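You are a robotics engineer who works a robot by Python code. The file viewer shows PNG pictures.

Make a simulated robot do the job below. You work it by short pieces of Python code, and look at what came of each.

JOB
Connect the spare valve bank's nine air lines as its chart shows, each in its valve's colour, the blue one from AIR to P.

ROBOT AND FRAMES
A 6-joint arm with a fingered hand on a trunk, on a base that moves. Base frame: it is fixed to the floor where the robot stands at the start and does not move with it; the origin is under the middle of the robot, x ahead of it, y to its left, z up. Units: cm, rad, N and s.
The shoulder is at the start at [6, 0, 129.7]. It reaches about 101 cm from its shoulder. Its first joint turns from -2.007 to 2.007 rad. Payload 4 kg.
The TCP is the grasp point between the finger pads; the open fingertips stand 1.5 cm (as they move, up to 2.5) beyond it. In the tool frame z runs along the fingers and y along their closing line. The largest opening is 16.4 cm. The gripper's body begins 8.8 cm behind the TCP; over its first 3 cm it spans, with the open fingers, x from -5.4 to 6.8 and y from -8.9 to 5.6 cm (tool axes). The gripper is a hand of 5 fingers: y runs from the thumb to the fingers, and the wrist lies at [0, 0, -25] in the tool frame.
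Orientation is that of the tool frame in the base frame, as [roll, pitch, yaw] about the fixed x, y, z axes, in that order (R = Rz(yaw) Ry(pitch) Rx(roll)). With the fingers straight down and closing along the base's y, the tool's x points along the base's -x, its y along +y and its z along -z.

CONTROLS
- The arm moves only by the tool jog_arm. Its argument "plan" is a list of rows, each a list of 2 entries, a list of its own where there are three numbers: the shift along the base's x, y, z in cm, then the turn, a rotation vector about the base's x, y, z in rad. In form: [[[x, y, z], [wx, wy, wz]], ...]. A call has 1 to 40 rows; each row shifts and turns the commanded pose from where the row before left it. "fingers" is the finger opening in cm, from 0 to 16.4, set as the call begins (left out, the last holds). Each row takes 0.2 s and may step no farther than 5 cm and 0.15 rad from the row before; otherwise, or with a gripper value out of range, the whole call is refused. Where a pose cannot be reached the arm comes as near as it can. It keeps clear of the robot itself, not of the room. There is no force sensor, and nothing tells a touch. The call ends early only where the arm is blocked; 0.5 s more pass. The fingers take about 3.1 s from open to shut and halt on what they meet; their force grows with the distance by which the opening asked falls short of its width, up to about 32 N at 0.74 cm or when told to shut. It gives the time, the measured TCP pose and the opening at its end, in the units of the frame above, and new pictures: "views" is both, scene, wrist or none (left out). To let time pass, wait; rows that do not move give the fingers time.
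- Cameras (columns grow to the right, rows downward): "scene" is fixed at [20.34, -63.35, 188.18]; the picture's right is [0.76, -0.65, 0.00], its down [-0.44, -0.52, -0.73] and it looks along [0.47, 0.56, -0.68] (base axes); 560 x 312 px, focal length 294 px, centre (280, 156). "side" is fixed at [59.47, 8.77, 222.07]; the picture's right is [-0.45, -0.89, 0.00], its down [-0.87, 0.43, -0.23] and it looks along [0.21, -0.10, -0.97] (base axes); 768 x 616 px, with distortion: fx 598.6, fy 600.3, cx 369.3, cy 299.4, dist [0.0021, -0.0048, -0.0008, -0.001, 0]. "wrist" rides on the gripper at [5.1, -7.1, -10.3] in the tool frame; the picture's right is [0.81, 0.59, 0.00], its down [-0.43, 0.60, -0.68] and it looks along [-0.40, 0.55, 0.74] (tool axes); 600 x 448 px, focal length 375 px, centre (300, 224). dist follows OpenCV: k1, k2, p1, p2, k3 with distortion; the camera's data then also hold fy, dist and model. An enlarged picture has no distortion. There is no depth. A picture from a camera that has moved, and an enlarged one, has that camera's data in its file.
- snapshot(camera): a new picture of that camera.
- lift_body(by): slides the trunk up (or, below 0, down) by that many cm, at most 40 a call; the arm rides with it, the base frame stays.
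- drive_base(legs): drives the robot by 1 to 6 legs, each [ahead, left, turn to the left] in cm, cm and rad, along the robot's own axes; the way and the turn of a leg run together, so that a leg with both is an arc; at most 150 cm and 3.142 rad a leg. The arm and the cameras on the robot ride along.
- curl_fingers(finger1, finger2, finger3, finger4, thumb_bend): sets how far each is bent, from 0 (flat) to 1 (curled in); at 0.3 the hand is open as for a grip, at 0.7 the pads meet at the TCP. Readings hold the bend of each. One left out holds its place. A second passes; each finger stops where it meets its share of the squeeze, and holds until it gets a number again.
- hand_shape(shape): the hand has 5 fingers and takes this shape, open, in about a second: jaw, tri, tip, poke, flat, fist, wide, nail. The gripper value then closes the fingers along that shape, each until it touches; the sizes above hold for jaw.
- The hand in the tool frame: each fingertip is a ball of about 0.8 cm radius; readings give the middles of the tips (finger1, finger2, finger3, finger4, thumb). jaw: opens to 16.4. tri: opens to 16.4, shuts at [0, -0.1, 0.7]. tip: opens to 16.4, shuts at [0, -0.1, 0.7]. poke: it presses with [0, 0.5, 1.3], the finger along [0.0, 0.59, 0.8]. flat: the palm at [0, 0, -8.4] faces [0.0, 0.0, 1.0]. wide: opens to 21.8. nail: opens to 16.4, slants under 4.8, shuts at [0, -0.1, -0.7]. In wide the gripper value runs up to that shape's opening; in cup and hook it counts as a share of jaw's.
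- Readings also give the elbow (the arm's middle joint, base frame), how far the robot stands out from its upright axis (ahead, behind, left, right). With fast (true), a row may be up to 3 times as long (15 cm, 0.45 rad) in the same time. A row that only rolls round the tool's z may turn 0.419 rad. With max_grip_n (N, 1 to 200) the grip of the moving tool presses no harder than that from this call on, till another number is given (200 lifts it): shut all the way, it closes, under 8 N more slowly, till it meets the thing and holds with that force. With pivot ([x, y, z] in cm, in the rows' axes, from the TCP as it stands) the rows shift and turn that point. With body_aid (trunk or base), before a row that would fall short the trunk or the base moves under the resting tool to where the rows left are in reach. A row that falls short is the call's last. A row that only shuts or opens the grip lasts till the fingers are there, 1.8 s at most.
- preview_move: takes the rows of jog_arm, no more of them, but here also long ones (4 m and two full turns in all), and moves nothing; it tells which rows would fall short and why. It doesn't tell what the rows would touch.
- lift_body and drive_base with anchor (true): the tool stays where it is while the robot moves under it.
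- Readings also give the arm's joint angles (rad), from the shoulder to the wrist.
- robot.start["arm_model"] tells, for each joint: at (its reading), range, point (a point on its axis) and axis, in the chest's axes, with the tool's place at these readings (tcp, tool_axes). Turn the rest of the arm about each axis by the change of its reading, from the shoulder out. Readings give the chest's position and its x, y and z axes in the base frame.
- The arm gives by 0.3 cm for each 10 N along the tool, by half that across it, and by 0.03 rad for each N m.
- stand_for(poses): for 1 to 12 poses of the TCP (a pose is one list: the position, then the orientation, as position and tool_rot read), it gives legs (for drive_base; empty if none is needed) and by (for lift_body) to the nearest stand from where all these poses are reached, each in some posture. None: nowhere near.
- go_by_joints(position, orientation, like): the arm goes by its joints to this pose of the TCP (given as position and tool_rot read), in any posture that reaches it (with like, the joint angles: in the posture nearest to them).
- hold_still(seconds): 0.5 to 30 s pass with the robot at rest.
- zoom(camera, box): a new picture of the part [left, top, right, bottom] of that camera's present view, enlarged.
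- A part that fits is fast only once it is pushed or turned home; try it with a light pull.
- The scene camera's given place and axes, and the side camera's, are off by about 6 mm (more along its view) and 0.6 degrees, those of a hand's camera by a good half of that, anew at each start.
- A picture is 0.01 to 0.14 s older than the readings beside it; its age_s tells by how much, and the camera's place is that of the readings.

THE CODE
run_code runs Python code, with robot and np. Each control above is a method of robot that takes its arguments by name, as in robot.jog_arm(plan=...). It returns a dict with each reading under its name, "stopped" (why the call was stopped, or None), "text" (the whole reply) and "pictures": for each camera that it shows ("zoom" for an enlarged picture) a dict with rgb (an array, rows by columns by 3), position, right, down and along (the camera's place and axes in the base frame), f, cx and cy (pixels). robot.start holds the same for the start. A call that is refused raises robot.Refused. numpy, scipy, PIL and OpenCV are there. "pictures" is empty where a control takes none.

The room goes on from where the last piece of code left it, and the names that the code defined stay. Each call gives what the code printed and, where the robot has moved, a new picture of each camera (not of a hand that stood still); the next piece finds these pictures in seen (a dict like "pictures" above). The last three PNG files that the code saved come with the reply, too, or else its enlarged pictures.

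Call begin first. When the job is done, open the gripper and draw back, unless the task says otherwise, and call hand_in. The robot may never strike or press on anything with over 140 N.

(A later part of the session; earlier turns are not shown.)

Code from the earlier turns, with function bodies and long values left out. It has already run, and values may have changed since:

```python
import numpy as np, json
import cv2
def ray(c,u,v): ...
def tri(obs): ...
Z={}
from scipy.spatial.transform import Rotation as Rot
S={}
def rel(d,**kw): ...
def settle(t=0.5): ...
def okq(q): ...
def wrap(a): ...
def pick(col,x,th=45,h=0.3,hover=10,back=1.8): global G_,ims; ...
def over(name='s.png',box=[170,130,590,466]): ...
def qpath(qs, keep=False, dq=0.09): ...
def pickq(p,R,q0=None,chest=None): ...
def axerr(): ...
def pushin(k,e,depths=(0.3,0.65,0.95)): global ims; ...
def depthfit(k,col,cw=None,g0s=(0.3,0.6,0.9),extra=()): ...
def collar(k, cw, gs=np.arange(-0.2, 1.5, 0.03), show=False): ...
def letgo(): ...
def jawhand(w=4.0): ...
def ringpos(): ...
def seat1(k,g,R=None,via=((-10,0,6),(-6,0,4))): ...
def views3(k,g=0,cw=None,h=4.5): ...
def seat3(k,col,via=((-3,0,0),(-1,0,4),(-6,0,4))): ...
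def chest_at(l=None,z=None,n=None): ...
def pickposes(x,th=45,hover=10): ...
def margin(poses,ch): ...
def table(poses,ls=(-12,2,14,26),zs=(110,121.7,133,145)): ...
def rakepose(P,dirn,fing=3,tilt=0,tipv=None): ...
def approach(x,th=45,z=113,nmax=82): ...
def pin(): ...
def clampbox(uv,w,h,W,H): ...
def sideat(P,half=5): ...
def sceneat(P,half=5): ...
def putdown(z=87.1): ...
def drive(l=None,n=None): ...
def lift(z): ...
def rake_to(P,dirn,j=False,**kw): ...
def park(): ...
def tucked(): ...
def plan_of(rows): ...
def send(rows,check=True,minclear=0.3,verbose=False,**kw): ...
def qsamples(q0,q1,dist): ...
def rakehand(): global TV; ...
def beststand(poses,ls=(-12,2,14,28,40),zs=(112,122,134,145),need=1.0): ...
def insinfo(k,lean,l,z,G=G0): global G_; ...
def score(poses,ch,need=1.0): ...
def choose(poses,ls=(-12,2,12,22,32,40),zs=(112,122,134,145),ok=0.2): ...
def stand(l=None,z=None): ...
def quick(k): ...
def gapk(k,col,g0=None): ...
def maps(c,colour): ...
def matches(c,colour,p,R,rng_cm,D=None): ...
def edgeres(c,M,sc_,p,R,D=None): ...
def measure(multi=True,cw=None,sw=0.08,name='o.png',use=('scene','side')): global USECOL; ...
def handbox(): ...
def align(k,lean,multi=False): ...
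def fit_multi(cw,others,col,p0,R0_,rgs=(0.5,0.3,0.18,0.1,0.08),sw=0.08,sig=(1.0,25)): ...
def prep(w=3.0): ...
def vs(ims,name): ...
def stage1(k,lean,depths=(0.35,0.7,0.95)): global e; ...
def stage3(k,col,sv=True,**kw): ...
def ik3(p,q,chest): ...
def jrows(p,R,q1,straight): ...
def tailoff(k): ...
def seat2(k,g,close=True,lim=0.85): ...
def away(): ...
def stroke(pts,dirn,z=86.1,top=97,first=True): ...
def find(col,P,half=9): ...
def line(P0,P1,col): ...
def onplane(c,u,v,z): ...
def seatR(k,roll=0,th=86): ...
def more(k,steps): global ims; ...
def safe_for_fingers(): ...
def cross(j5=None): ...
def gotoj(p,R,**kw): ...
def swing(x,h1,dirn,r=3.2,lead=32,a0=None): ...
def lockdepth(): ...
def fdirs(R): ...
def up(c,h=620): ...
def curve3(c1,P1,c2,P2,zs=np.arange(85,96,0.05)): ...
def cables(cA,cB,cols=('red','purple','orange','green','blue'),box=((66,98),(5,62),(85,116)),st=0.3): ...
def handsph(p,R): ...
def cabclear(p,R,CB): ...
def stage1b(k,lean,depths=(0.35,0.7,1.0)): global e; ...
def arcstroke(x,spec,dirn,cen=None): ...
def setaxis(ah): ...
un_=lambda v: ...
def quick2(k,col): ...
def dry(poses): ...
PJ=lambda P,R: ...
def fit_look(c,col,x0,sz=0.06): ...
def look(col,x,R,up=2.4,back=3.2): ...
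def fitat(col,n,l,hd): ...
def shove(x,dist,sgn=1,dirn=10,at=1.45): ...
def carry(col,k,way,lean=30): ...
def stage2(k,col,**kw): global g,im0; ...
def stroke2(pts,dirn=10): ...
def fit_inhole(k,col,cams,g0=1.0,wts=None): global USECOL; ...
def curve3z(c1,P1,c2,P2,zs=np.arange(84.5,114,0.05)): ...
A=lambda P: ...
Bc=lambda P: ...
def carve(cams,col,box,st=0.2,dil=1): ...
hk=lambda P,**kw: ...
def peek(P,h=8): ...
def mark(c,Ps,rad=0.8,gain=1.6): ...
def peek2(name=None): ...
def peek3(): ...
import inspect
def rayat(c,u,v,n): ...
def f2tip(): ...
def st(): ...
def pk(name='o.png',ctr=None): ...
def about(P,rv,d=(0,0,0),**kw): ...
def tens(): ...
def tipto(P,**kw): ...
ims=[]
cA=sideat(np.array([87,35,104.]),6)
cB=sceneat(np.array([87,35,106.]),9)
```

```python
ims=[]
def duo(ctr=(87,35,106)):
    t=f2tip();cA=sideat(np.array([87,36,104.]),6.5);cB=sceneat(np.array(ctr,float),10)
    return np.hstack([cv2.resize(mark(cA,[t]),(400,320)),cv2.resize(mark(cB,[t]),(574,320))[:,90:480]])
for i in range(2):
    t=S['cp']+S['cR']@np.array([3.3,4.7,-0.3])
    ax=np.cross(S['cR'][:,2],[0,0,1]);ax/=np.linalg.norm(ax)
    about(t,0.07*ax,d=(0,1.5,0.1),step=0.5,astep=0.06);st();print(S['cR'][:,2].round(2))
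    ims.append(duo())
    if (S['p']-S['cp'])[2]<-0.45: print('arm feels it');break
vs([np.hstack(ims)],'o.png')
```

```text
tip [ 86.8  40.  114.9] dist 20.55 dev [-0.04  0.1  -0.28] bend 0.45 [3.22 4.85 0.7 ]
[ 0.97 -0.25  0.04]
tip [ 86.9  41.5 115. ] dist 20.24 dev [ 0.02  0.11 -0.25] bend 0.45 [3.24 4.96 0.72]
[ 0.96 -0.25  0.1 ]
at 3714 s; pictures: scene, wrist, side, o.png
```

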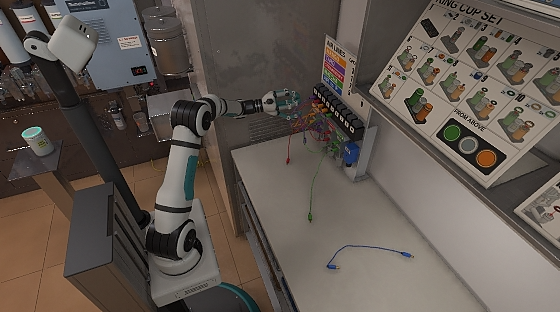

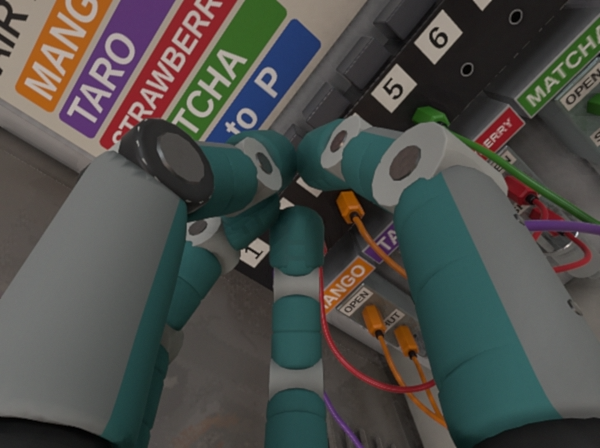

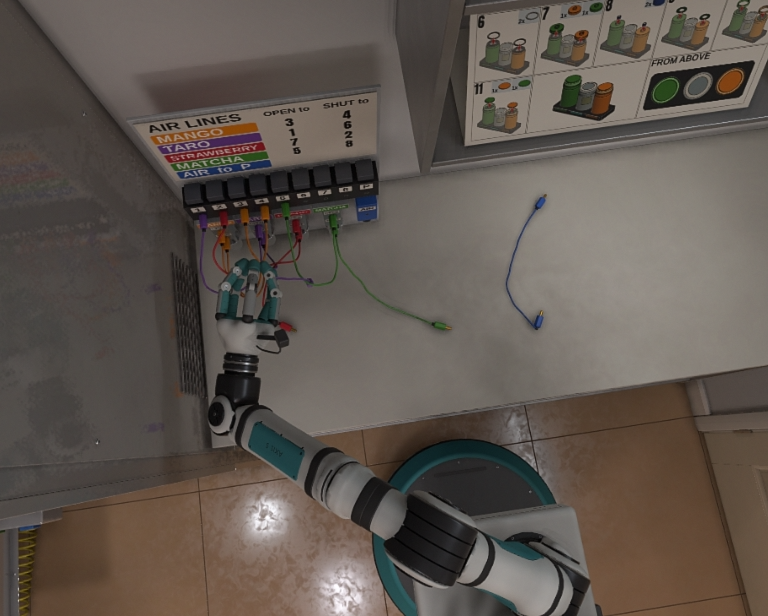

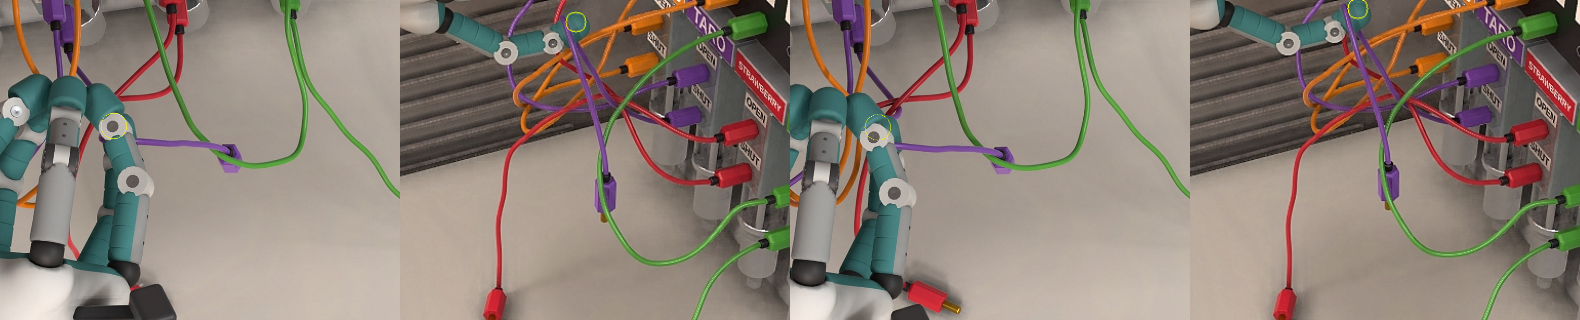

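```python
ims=[]
for i in range(2):
    t=S['cp']+S['cR']@np.array([3.3,4.7,-0.3])
    about(t,[0,0,0.08],d=(0,1.5,0.2),step=0.5,astep=0.06);st();print(S['cR'][:,2].round(2))
    ims.append(duo((87,37,108)))
    if (S['p']-S['cp'])[2]<-0.5: print('arm feels it');break
vs([np.hstack(ims)],'o.png')
```

```text
tip [ 87.   42.7 115.1] dist 20.12 dev [ 0.18  0.03 -0.11] bend 0.43 [3.65 5.1  0.68]
[ 0.98 -0.17  0.1 ]
tip [ 86.8  44.6 115.7] dist 20.58 dev [-0.05  0.14 -0.19] bend 0.46 [3.26 4.74 0.73]
[ 0.99 -0.09  0.1 ]
at 3717 s; pictures: scene, wrist, side, o.png
```

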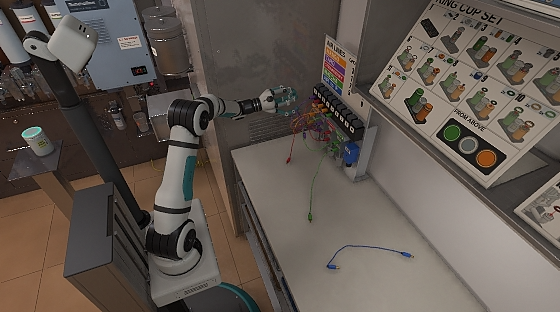

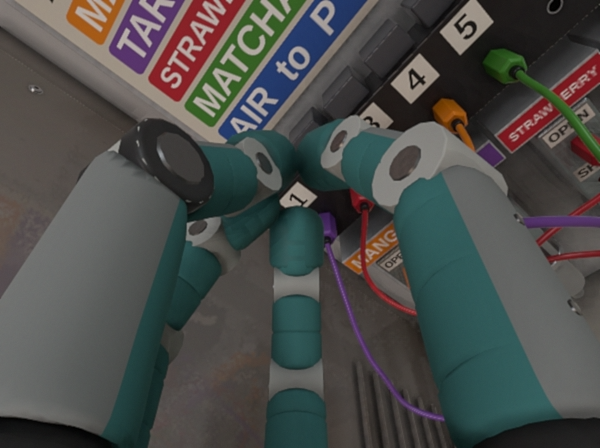

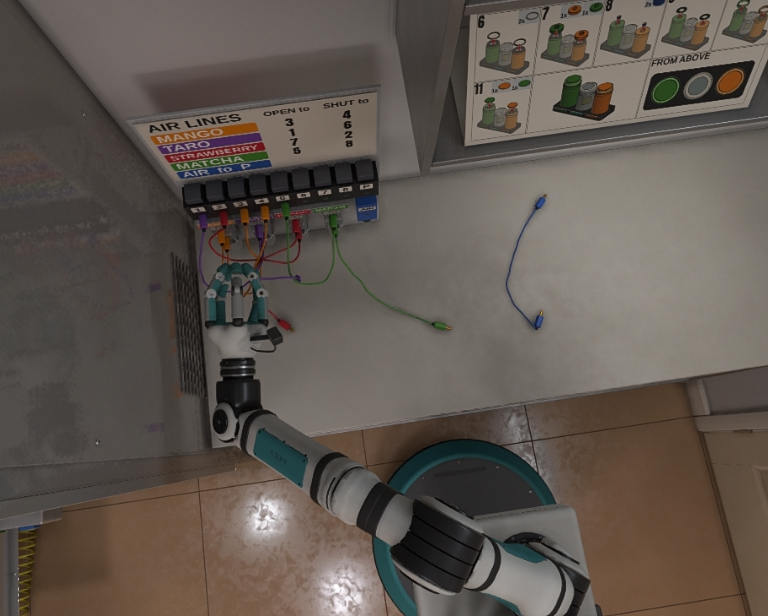

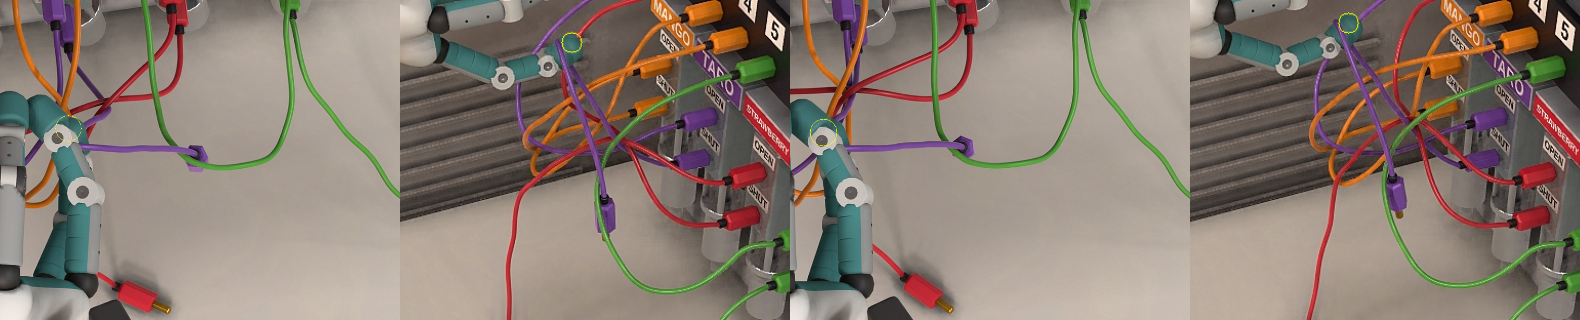

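```python
ims=[]
for i in range(2):
    t=S['cp']+S['cR']@np.array([3.3,4.7,-0.3])
    about(t,[0,0,0.04],d=(-0.2,1.1,0.3),step=0.5,astep=0.06);st();print(S['cR'][:,2].round(2))
    ims.append(duo((87,39,109)))
    if (S['p']-S['cp'])[2]<-0.5: print('arm feels it');break
vs([np.hstack(ims)],'o.png')
```

```text
tip [ 86.7  45.6 115.7] dist 20.69 dev [-0.03  0.09 -0.26] bend 0.45 [3.4  4.93 0.77]
[ 0.99 -0.05  0.1 ]
tip [ 86.5  46.6 115.6] dist 20.85 dev [ 0.    0.05 -0.4 ] bend 0.44 [3.59 5.08 0.71]
[ 0.99 -0.01  0.1 ]
at 3719 s; pictures: scene, wrist, side, o.png
```

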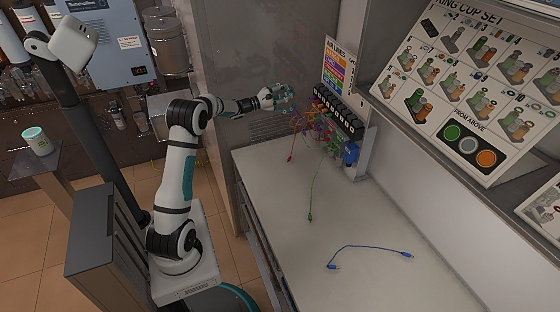

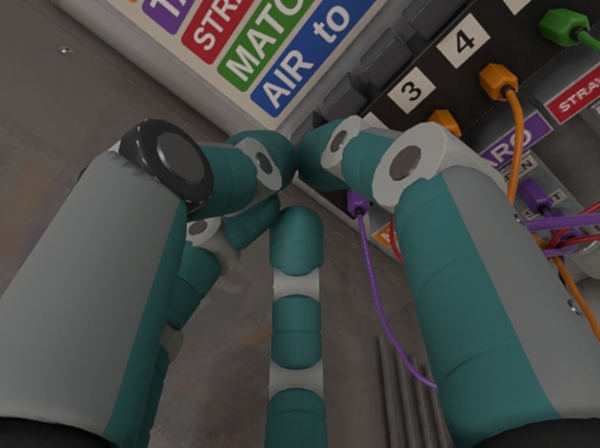

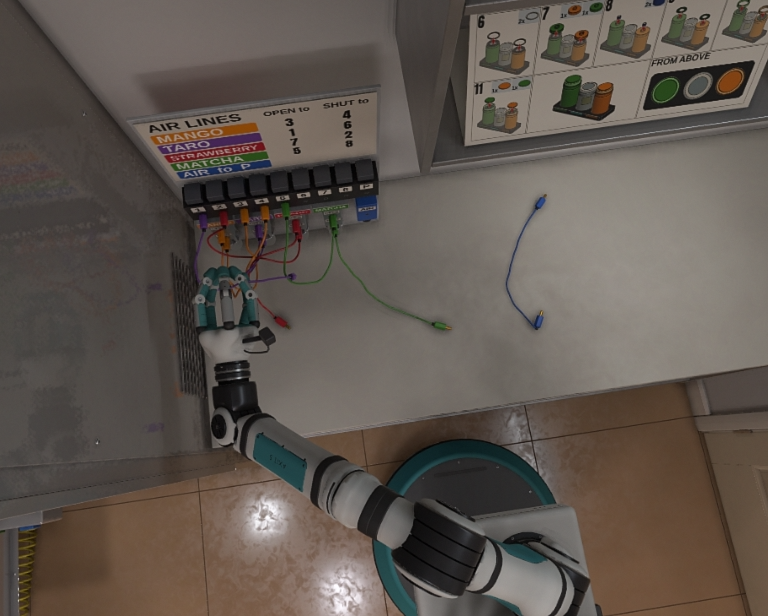

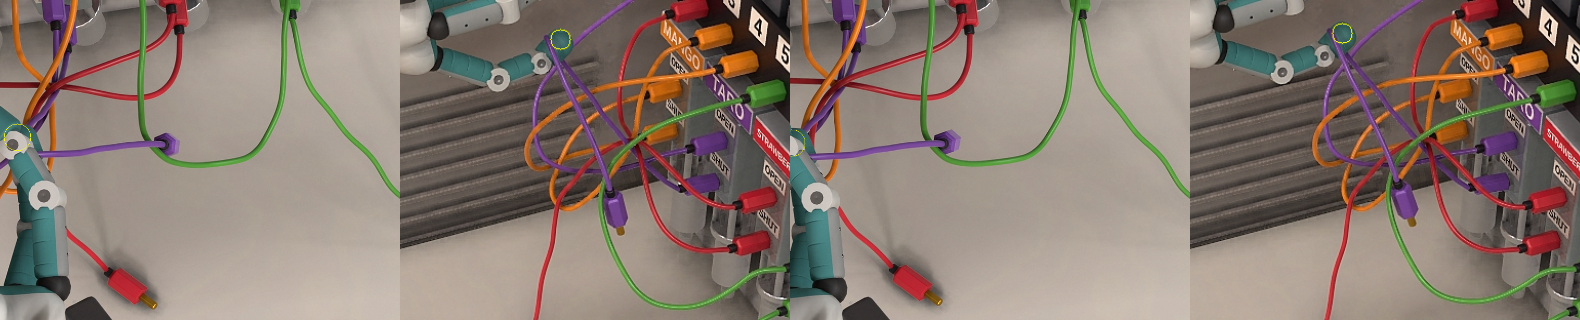

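```python
cA=sideat(np.array([88,41,107.]),7);cB=sceneat(np.array([88,40,108.]),8);Z['a']=cA;Z['b']=cB
vs([np.hstack([cv2.resize(mark(cA,[f2tip()]),(750,600)),cv2.resize(mark(cB,[f2tip()]),(1077,600))[:,20:1060]])],'o.png')
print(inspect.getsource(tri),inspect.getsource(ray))
def tri2(ua,ub,sa=768/750,sb=560/1077):
    A=[];b=[]
    for c,u in ((Z['a'],(ua[0]*sa,ua[1]*sa)),(Z['b'],((ub[0]-750+20)*sb,ub[1]*sb))):
        d=c['along']+c['right']*(u[0]-c['cx'])/c['f']+c['down']*(u[1]-c['cy'])/c.get('fy',c['f']);d/=np.linalg.norm(d)
        M=np.eye(3)-np.outer(d,d);A.append(M);b.append(M@c['position'])
    x=np.linalg.lstsq(np.vstack(A),np.hstack(b),rcond=None)[0];return x.round(1),round(float(np.linalg.norm(np.vstack(A)@x-np.hstack(b))),2)
```

```text
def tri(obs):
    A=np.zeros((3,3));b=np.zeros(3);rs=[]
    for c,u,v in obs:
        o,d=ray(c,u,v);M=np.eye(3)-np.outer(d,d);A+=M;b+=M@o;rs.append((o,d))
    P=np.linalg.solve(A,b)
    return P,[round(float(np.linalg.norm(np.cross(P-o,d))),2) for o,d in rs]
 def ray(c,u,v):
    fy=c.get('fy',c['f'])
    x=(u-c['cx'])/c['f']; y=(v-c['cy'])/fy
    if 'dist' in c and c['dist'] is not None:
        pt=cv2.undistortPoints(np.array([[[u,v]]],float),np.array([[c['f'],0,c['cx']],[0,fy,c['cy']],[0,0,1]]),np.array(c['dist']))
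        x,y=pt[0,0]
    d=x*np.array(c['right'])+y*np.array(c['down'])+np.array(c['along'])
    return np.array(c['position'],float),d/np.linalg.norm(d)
at 3719 s; pictures: o.png
```

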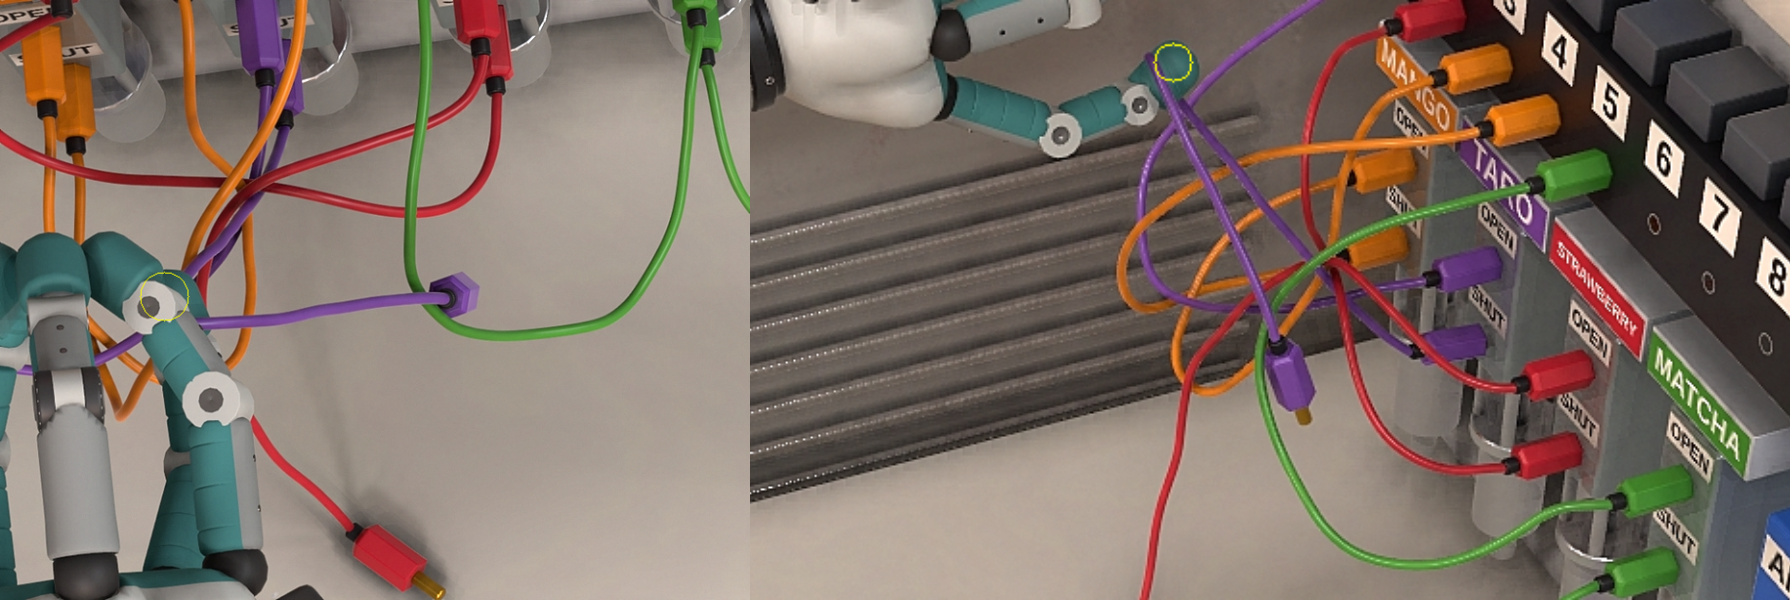

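```python
ims=[]
CT=np.array([3.3,4.7,-0.3])
def ct(): return S['cp']+S['cR']@CT
def hookto(P,yaw=0,roll=0,pitch=0,step=0.7):
    z=S['cR'][:,2];ax=np.cross(z,[0,0,1]);ax/=np.linalg.norm(ax)
    Rm=Rot.from_rotvec([0,0,yaw])*Rot.from_rotvec(pitch*ax)*Rot.from_rotvec(roll*z)
    about(ct(),Rm.as_rotvec(),d=np.array(P,float)-ct(),step=step,astep=0.06);st();print('   z',S['cR'][:,2].round(2),'ct',ct().round(1),'q',S['q'].round(2))
print(ct())
for P,y in [((85.9,43,115.3),-0.12),((86.3,39,114.8),-0.13),((87.2,35.5,114.0),-0.1)]:
    hookto(P,yaw=y)
    ims.append(duo((87,36,107)))
    if (S['p']-S['cp'])[2]<-0.55: print('arm feels it');break
vs([np.hstack(ims[-2:])],'o.png')
```

```text
[ 85.43   46.706 116.368]
tip [ 86.7  43.1 115.5] dist 20.54 dev [-0.18  0.21 -0.07] bend 0.47 [3.23 4.59 0.73]
   z [ 0.99 -0.13  0.1 ] ct [ 85.9  43.  115.3] q [-0.93  0.61  0.    1.6  -1.98  1.24 -0.58]
tip [ 87.3  38.9 115.1] dist 20.66 dev [ 0.04  0.05 -0.08] bend 0.47 [3.14 4.48 0.7 ]
   z [ 0.96 -0.26  0.1 ] ct [ 86.3  39.  114.8] q [-0.9   0.62  0.    1.6  -1.92  1.32 -0.61]
tip [ 88.   35.3 114.3] dist 21.01 dev [-0.12 -0.01 -0.06] bend 0.47 [3.14 4.48 0.7 ]
   z [ 0.93 -0.35  0.1 ] ct [ 87.2  35.5 114. ] q [-0.87  0.64  0.    1.58 -1.87  1.37 -0.62]
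at 3725 s; pictures: scene, wrist, side, o.png
```

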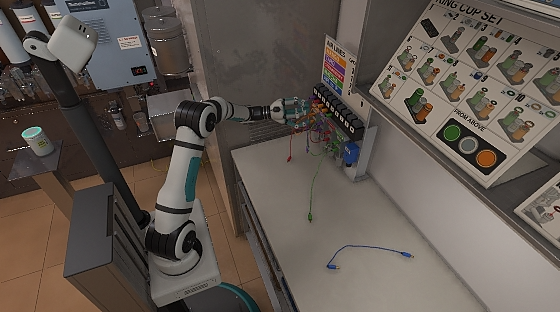

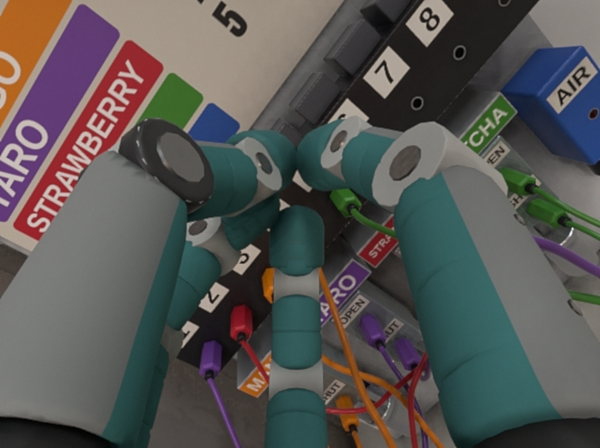

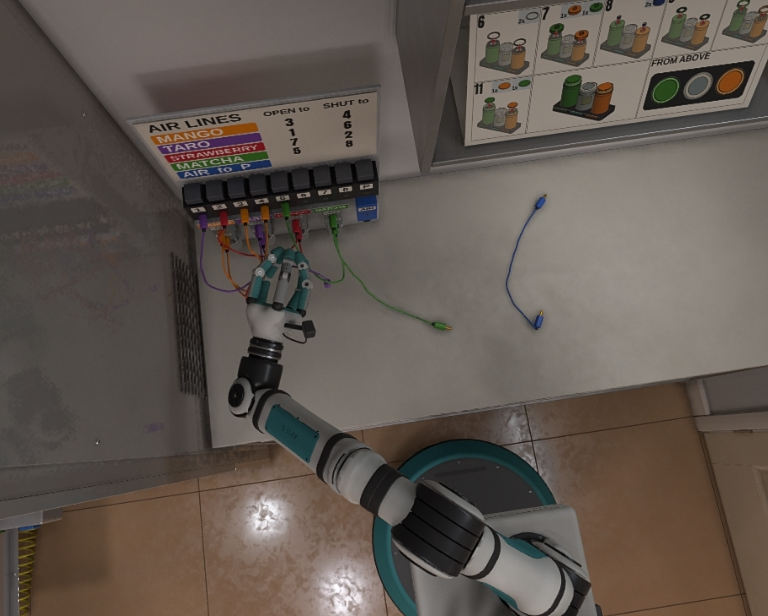

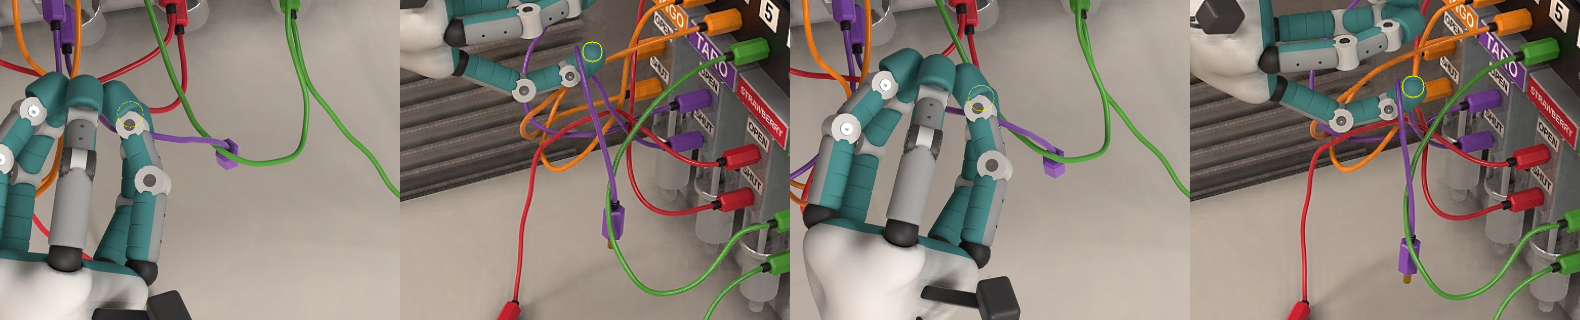

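```python
ims=[]
for P,y,r_,p_ in [((88.8,33.3,113.6),-0.05,0,0.03),((88.8,33.3,115.0),0,-0.1,0.03),((88.8,33.5,116.3),0,-0.2,0.03)]:
    hookto(P,yaw=y,roll=r_,pitch=p_,step=0.5);settle(1.0)
    ims.append(duo((87,35,107)))
    if (S['p']-S['cp'])[2]<-0.55: print('arm feels it');break
vs([np.hstack(ims[-2:])],'o.png')
```

```text
tip [ 89.7  33.1 113.8] dist 20.94 dev [-0.08  0.11 -0.14] bend 0.47 [3.14 4.48 0.7 ]
   z [ 0.91 -0.39  0.13] ct [ 88.8  33.3 113.6] q [-0.83  0.67  0.    1.56 -1.88  1.4  -0.6 ]
tip [ 90.   33.6 115. ] dist 21.35 dev [ 0.11  0.13 -0.12] bend 0.47 [2.79 4.8  0.7 ]
   z [ 0.9  -0.39  0.16] ct [ 88.8  33.3 115. ] q [-0.83  0.67  0.    1.54 -1.9   1.4  -0.71]
Traceback (most recent call last):
  File "code308", line 7, in hookto
    about(ct(),Rm.as_rotvec(),d=np.array(P,float)-ct(),step=step,astep=0.06);st();print('   z',S['cR'][:,2].round(2),'ct',ct().round(1),'q',S['q'].round(2))
    ~~~~~^^^^^^^^^^^^^^^^^^^^^^^^^^^^^^^^^^^^^^^^^^^^^^^^^^^^^^^^^^^^^^^^^^^
  File "code295", line 3, in about
    return goto(P+np.array(d,float)+Rm@(S['cp']-P),Rm@S['cR'],**kw)
  File "code11", line 56, in goto
    return send(path(S['cp'],S['cR'],np.array(p,float),R,step,astep,rv),**kw)
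  File "code111", line 6, in send
    raise RuntimeError('plan refused: '+str({k:s[k] for k in('q','err','jump','clear','j6')}))
RuntimeError: plan refused: {'q': array([-0.838,  0.699,  0.   ,  1.496, -1.92 ,  1.414, -0.935]), 'err': np.float64(0.023252023232508648), 'jump': np.float64(0.06417002772709102), 'clear': (np.float64(7.758258926236238), 'wrist', 'wall'), 'j6': np.float64(1.41372)}
at 3731 s; pictures: scene, wrist, side, 4403_zoom.png, 4406_zoom.png, 4407_zoom.png
```

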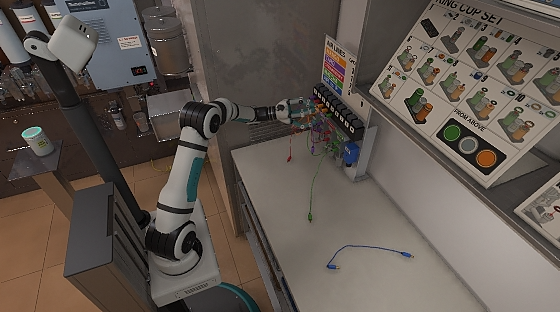

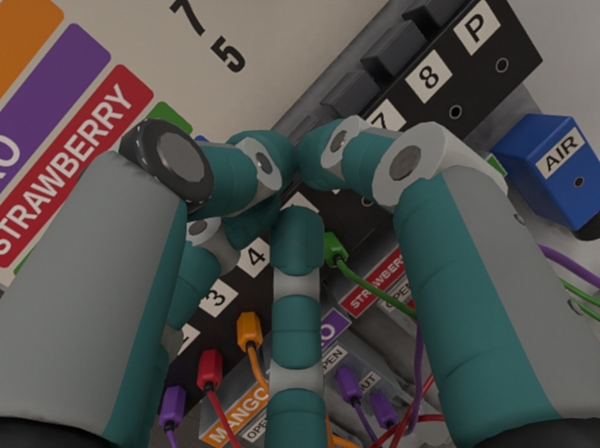

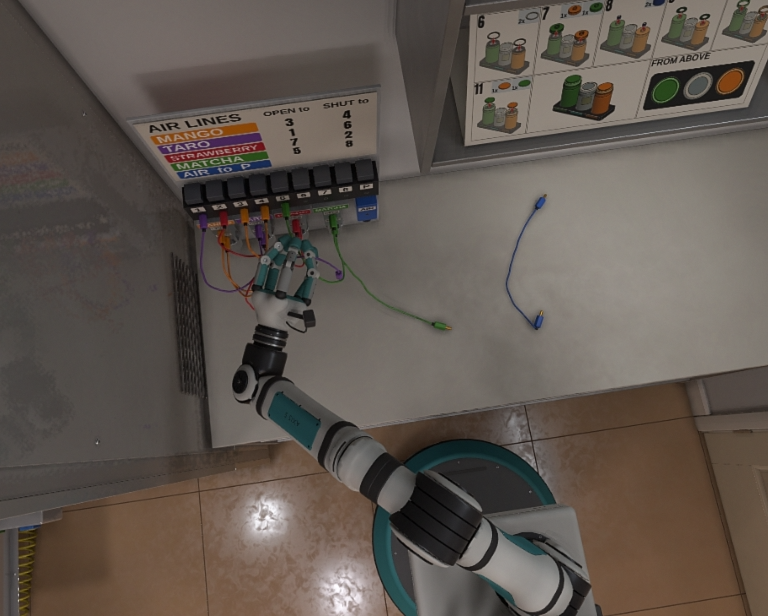

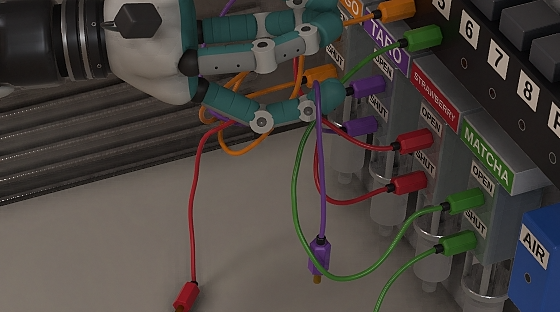

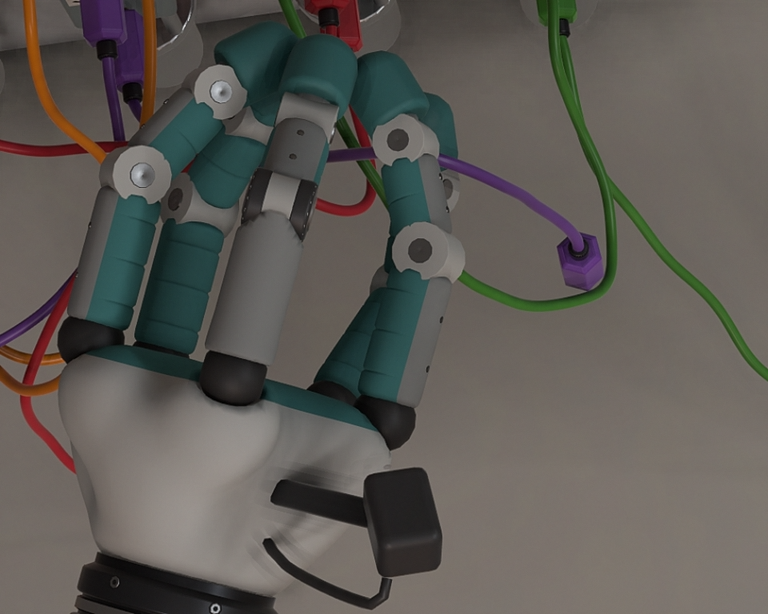

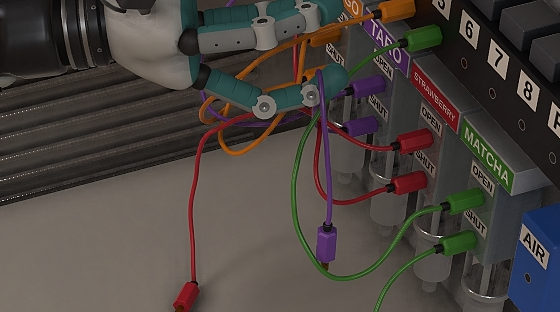

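```python
cA=sideat(np.array([88,32,103.]),5);cB=sceneat(np.array([88,32,104.]),7);Z['a']=cA;Z['b']=cB
vs([np.hstack([cv2.resize(mark(cA,[f2tip()]),(750,600)),cv2.resize(mark(cB,[f2tip()]),(1077,600))[:,20:1060]])],'o.png')
for col in ['purple','green']:
    G=carve([Z['a'],Z['b']],col,[(85,92),(27,36),(96,108)],st=0.2)
    print(col)
    for l in np.arange(27,36,1.0):
        g=G[(G[:,1]>=l)&(G[:,1]<l+1)]
        if len(g):
            g=g[np.argsort(g[:,2])];cut=np.where(np.diff(g[:,2])>0.7)[0]+1
            print('  ',l,[ (x.mean(0).round(1).tolist(),round(x[:,2].min(),1),round(x[:,2].max(),1),len(x)) for x in np.split(g,cut)])
```

```text
purple
   28.0 [([87.9, 28.8, 103.8], np.float64(101.0), np.float64(107.8), 546)]
   29.0 [([88.2, 29.5, 103.3], np.float64(100.0), np.float64(107.8), 759)]
   30.0 [([88.7, 30.3, 107.3], np.float64(106.4), np.float64(107.8), 17)]
   35.0 [([91.3, 35.7, 107.7], np.float64(107.6), np.float64(107.8), 7)]
green
   27.0 [([91.7, 27.2, 96.3], np.float64(96.0), np.float64(96.8), 16), ([90.5, 27.7, 100.4], np.float64(99.6), np.float64(101.2), 145)]
   28.0 [([88.8, 28.4, 100.4], np.float64(99.2), np.float64(103.0), 177), ([85.2, 29.0, 107.8], np.float64(107.8), np.float64(107.8), 1)]
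   29.0 [([86.4, 29.7, 103.6], np.float64(100.2), np.float64(107.8), 224)]
   30.0 [([86.3, 30.6, 104.1], np.float64(100.2), np.float64(107.8), 293)]
   31.0 [([86.8, 31.6, 103.4], np.float64(99.4), np.float64(107.4), 325)]
   32.0 [([87.5, 32.6, 102.5], np.float64(97.0), np.float64(107.6), 420)]
   33.0 [([89.3, 33.4, 97.7], np.float64(96.0), np.float64(100.6), 118), ([87.2, 33.2, 105.3], np.float64(103.8), np.float64(106.8), 25)]
at 3732 s; pictures: o.png
```

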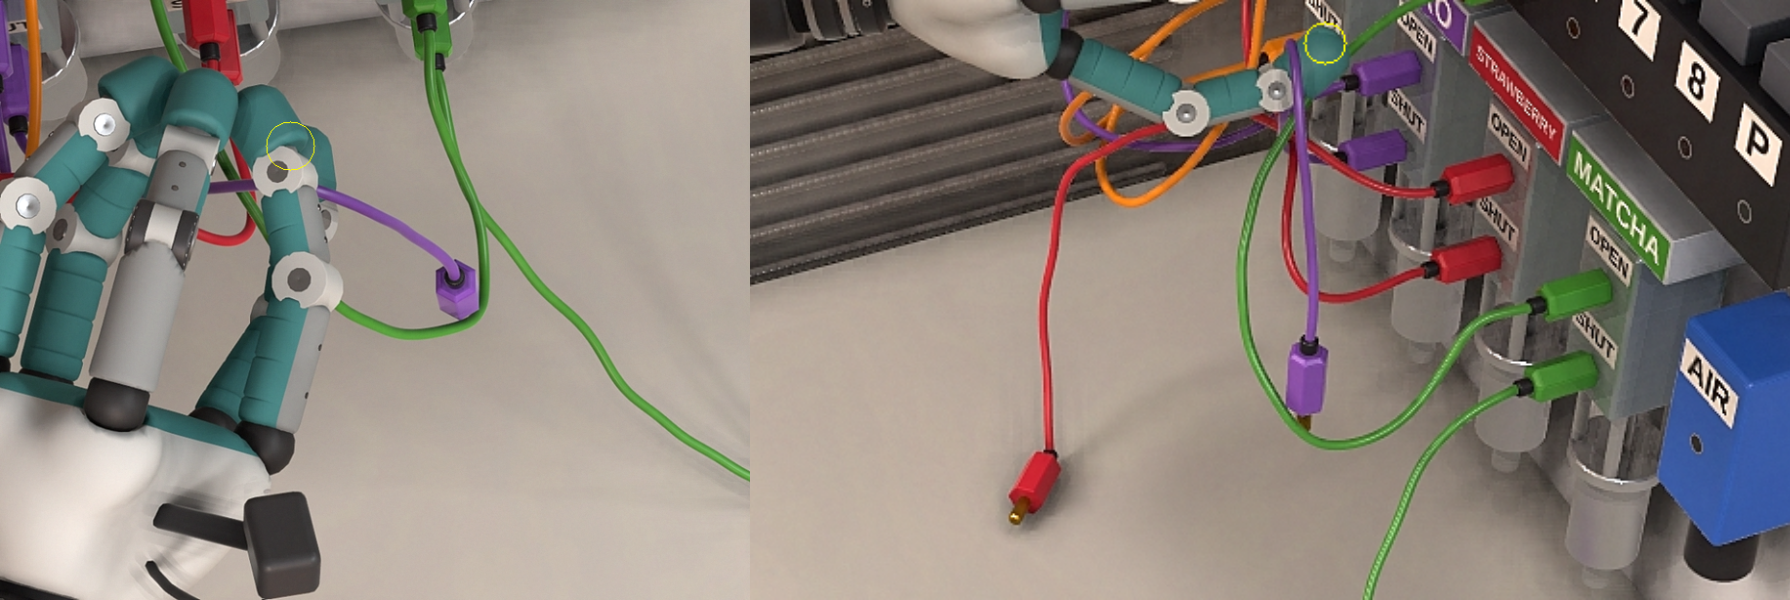

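```python
ims=[]
for P,y,r_,p_ in [((88.3,33.8,115.8),0.14,-0.45,0.0),((86.8,34.3,115.6),0.0,-0.35,0.0),((85.0,34.8,114.8),0,-0.1,0.0)]:
    hookto(P,yaw=y,roll=r_,pitch=p_,step=0.5);settle(0.7)
    t=f2tip();cA=sideat(np.array([87,32,104.]),5);cB=sceneat(np.array([87,33,108.]),10)
    ims.append(np.hstack([cv2.resize(mark(cA,[t]),(300,240)),cv2.resize(mark(cB,[t]),(431,240))[:,70:360]]))
    if (S['p']-S['cp'])[2]<-0.55: print('arm feels it');break
vs([np.hstack(ims)],'o.png')
```

```text
tip [ 89.3  34.4 115.8] dist 21.9 dev [-0.14  0.29 -0.01] bend 0.47 [2.72 4.61 0.69]
   z [ 0.95 -0.26  0.16] ct [ 88.3  33.8 115.8] q [-0.84  0.65  0.    1.6  -2.    1.34 -1.08]
tip [ 87.9  34.9 115.3] dist 21.92 dev [-0.01  0.24 -0.14] bend 0.49 [2.6  4.58 0.62]
   z [ 0.95 -0.26  0.16] ct [ 86.8  34.3 115.6] q [-0.87  0.69  0.    1.59 -1.99  1.36 -1.41]
tip [ 86.3  35.4 114.3] dist 21.97 dev [ 0.03  0.1  -0.23] bend 0.49 [2.44 4.42 0.67]
   z [ 0.95 -0.26  0.16] ct [ 85.   34.8 114.8] q [-0.89  0.7   0.    1.62 -1.98  1.4  -1.49]
at 3741 s; pictures: scene, wrist, side, o.png
```

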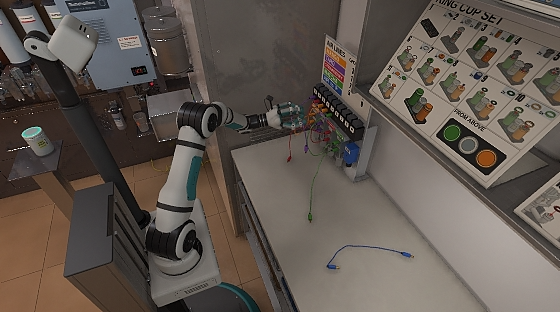

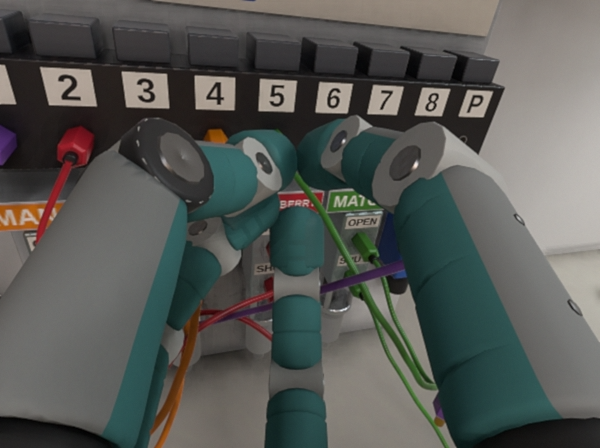

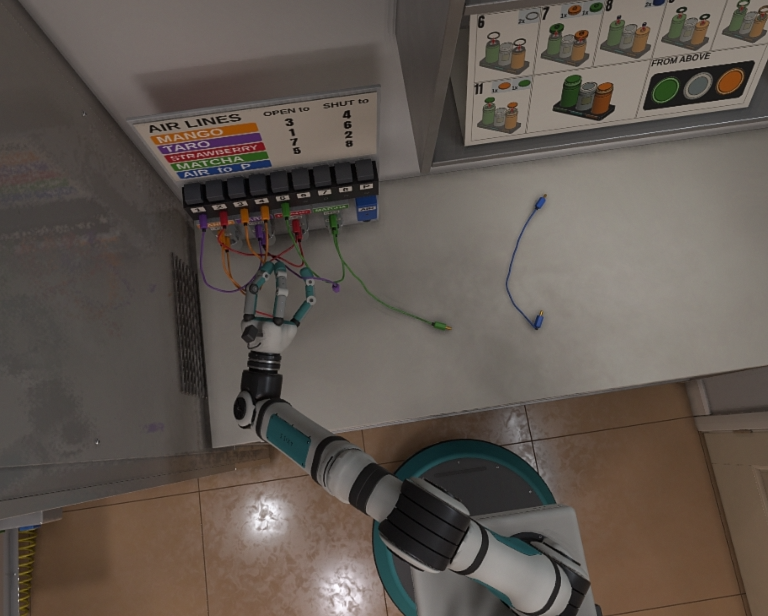

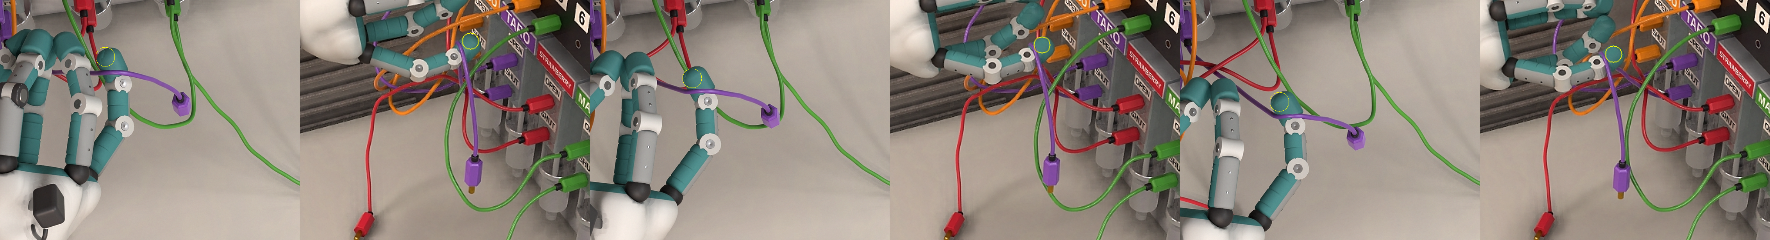

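```python
ims=[]
for P,y,r_,p_ in [((83.2,35.5,112.3),0.05,0.3,-0.06),((82,34.2,108),0.0,0.4,-0.08),((81.5,32.2,104),0,0.2,-0.08)]:
    hookto(P,yaw=y,roll=r_,pitch=p_,step=0.7);settle(0.5)
    t=f2tip();cA=sideat(np.array([83,32,100.]),8);cB=sceneat(np.array([83,32,100.]),13)
    ims.append(np.hstack([cv2.resize(mark(cA,[t]),(300,240)),cv2.resize(mark(cB,[t]),(431,240))[:,70:360]]))
    if (S['p']-S['cp'])[2]<-0.55 or abs(S['r']['bend'][1]-0.47)>0.05: print('arm feels it');break
vs([np.hstack(ims)],'o.png')
```

```text
tip [ 84.3  36.  112.3] dist 21.74 dev [ 0.    0.26 -0.2 ] bend 0.48 [2.94 4.39 0.72]
   z [ 0.97 -0.22  0.1 ] ct [ 83.2  35.5 112.3] q [-0.92  0.64  0.    1.71 -1.96  1.35 -1.17]
tip [ 83.1  34.4 108.4] dist 21.3 dev [-0.03  0.17 -0.02] bend 0.48 [3.03 4.27 0.75]
   z [ 0.98 -0.22  0.03] ct [ 82.   34.2 108. ] q [-0.92  0.58  0.    1.83 -1.93  1.31 -0.72]
tip [ 82.6  32.2 104.4] dist 21.56 dev [-0.06  0.06  0.02] bend 0.48 [3.03 4.27 0.75]
   z [ 0.97 -0.22 -0.05] ct [ 81.5  32.2 104. ] q [-0.88  0.56  0.    1.92 -1.92  1.25 -0.46]
at 3749 s; pictures: scene, wrist, side, o.png
```

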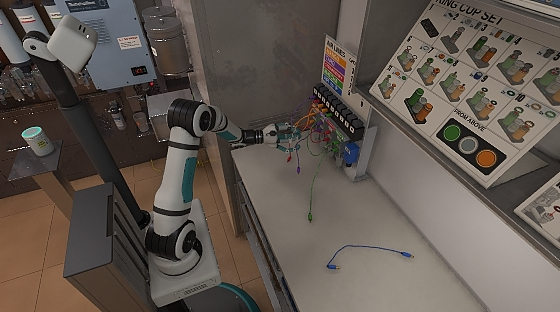

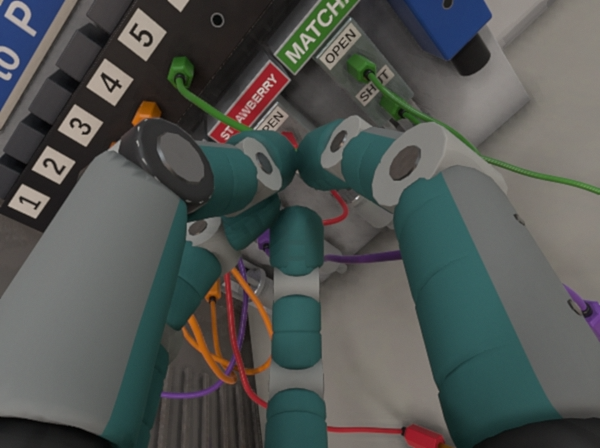

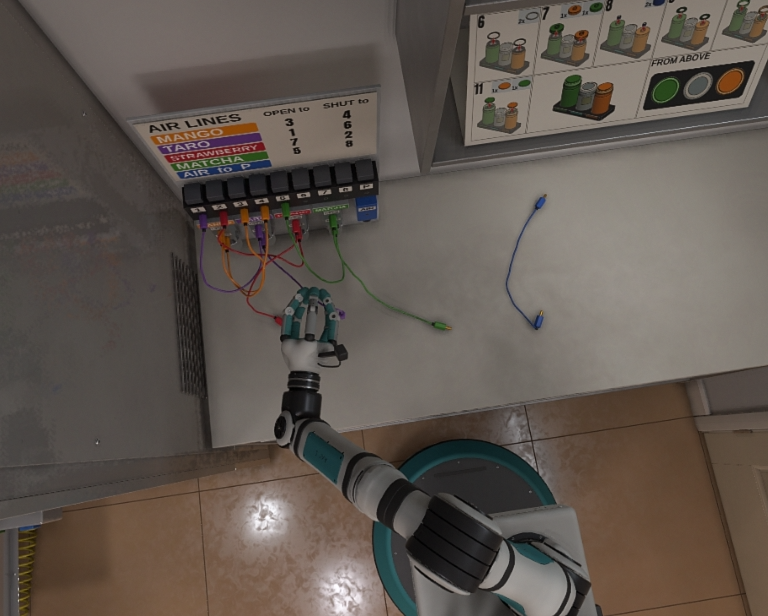

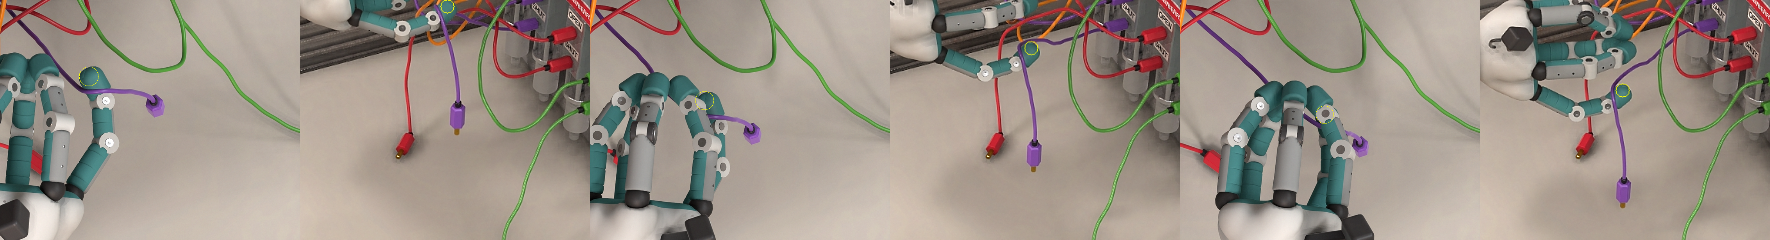

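```python
ims=[]
for P,y,r_,p_ in [((80.7,31,101.0),0.0,0.0,-0.08),((81.2,34,98.5),0.0,0.0,-0.08),((81.5,36,95.5),0,0.0,-0.1)]:
    hookto(P,yaw=y,roll=r_,pitch=p_,step=0.7);settle(0.5)
    t=f2tip();cA=sideat(np.array([81,31,92.]),8);cB=sceneat(np.array([81,31,93.]),13)
    ims.append(np.hstack([cv2.resize(mark(cA,[t]),(300,240)),cv2.resize(mark(cB,[t]),(431,240))[:,70:360]]))
    if (S['p']-S['cp'])[2]<-0.55 or abs(S['r']['bend'][1]-0.47)>0.05: print('arm feels it');break
vs([np.hstack(ims)],'o.png')
```

```text
tip [ 81.8  31.3 101.1] dist 22.14 dev [-0.03  0.17 -0.15] bend 0.48 [2.87 4.35 0.74]
   z [ 0.97 -0.22 -0.13] ct [ 80.7  31.  101. ] q [-0.87  0.56  0.    1.96 -1.9   1.19 -0.43]
tip [82.  34.  98.5] dist 20.42 dev [-0.26  0.1  -0.15] bend 0.48 [3.11 4.37 0.74]
   z [ 0.95 -0.21 -0.21] ct [81.2 34.  98.5] q [-0.89  0.63  0.    1.85 -1.81  1.12 -0.5 ]
tip [82.5 36.1 95.4] dist 19.37 dev [-0.12  0.18 -0.12] bend 0.48 [3.11 4.37 0.74]
   z [ 0.93 -0.21 -0.31] ct [81.5 36.  95.5] q [-0.89  0.69  0.    1.77 -1.73  1.04 -0.56]
at 3755 s; pictures: scene, wrist, side, o.png
```

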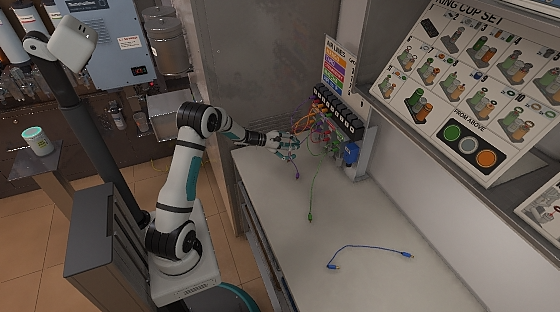

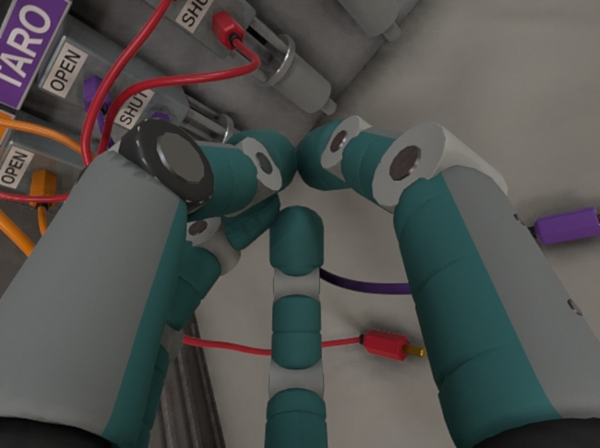

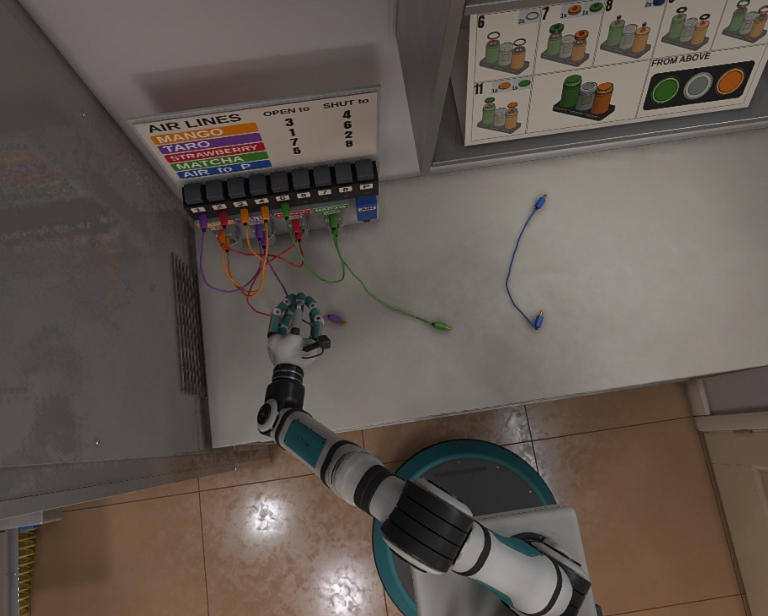

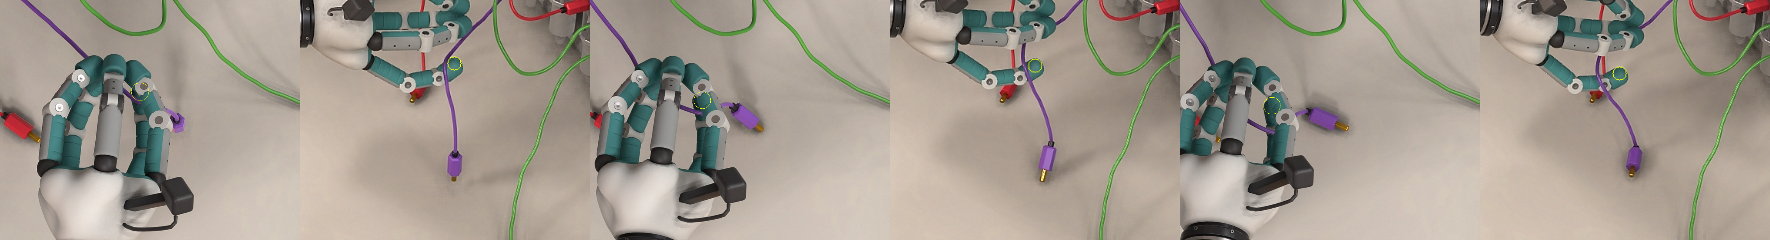

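```python
ims=[]
for P,y,r_,p_ in [((81.5,36,92.0),0.0,0.0,-0.25),((79,36,90.5),0.0,0.0,-0.2),((75.5,36,90.5),0,0.0,0)]:
    hookto(P,yaw=y,roll=r_,pitch=p_,step=0.7);settle(0.5)
    t=f2tip();cA=sideat(np.array([80,33,90.]),8);cB=sceneat(np.array([80,33,91.]),11)
    ims.append(np.hstack([cv2.resize(mark(cA,[t]),(300,240)),cv2.resize(mark(cB,[t]),(431,240))[:,70:360]]))
    if (S['p']-S['cp'])[2]<-0.55 or abs(S['r']['bend'][1]-0.47)>0.05: print('arm feels it');break
vs([np.hstack(ims)],'o.png')
```

```text
tip [82.5 36.  91.8] dist 20.46 dev [-0.08  0.06  0.04] bend 0.48 [3.11 4.37 0.74]
   z [ 0.82 -0.18 -0.54] ct [81.5 36.  92. ] q [-0.83  0.69  0.    1.71 -1.51  0.83 -0.76]
tip [79.9 35.9 89.8] dist 23.45 dev [-0.18  0.03 -0.19] bend 0.48 [3.11 4.37 0.74]
   z [ 0.7  -0.16 -0.69] ct [79.  36.  90.5] q [-0.8   0.66  0.    1.7  -1.25  0.71 -0.99]
tip [76.5 36.1 90.1] dist 26.19 dev [-0.05  0.15  0.06] bend 0.48 [3.11 4.37 0.74]
   z [ 0.7  -0.16 -0.69] ct [75.5 36.  90.5] q [-0.85  0.62  0.    1.79 -1.27  0.73 -0.92]
at 3761 s; pictures: scene, wrist, side, o.png
```

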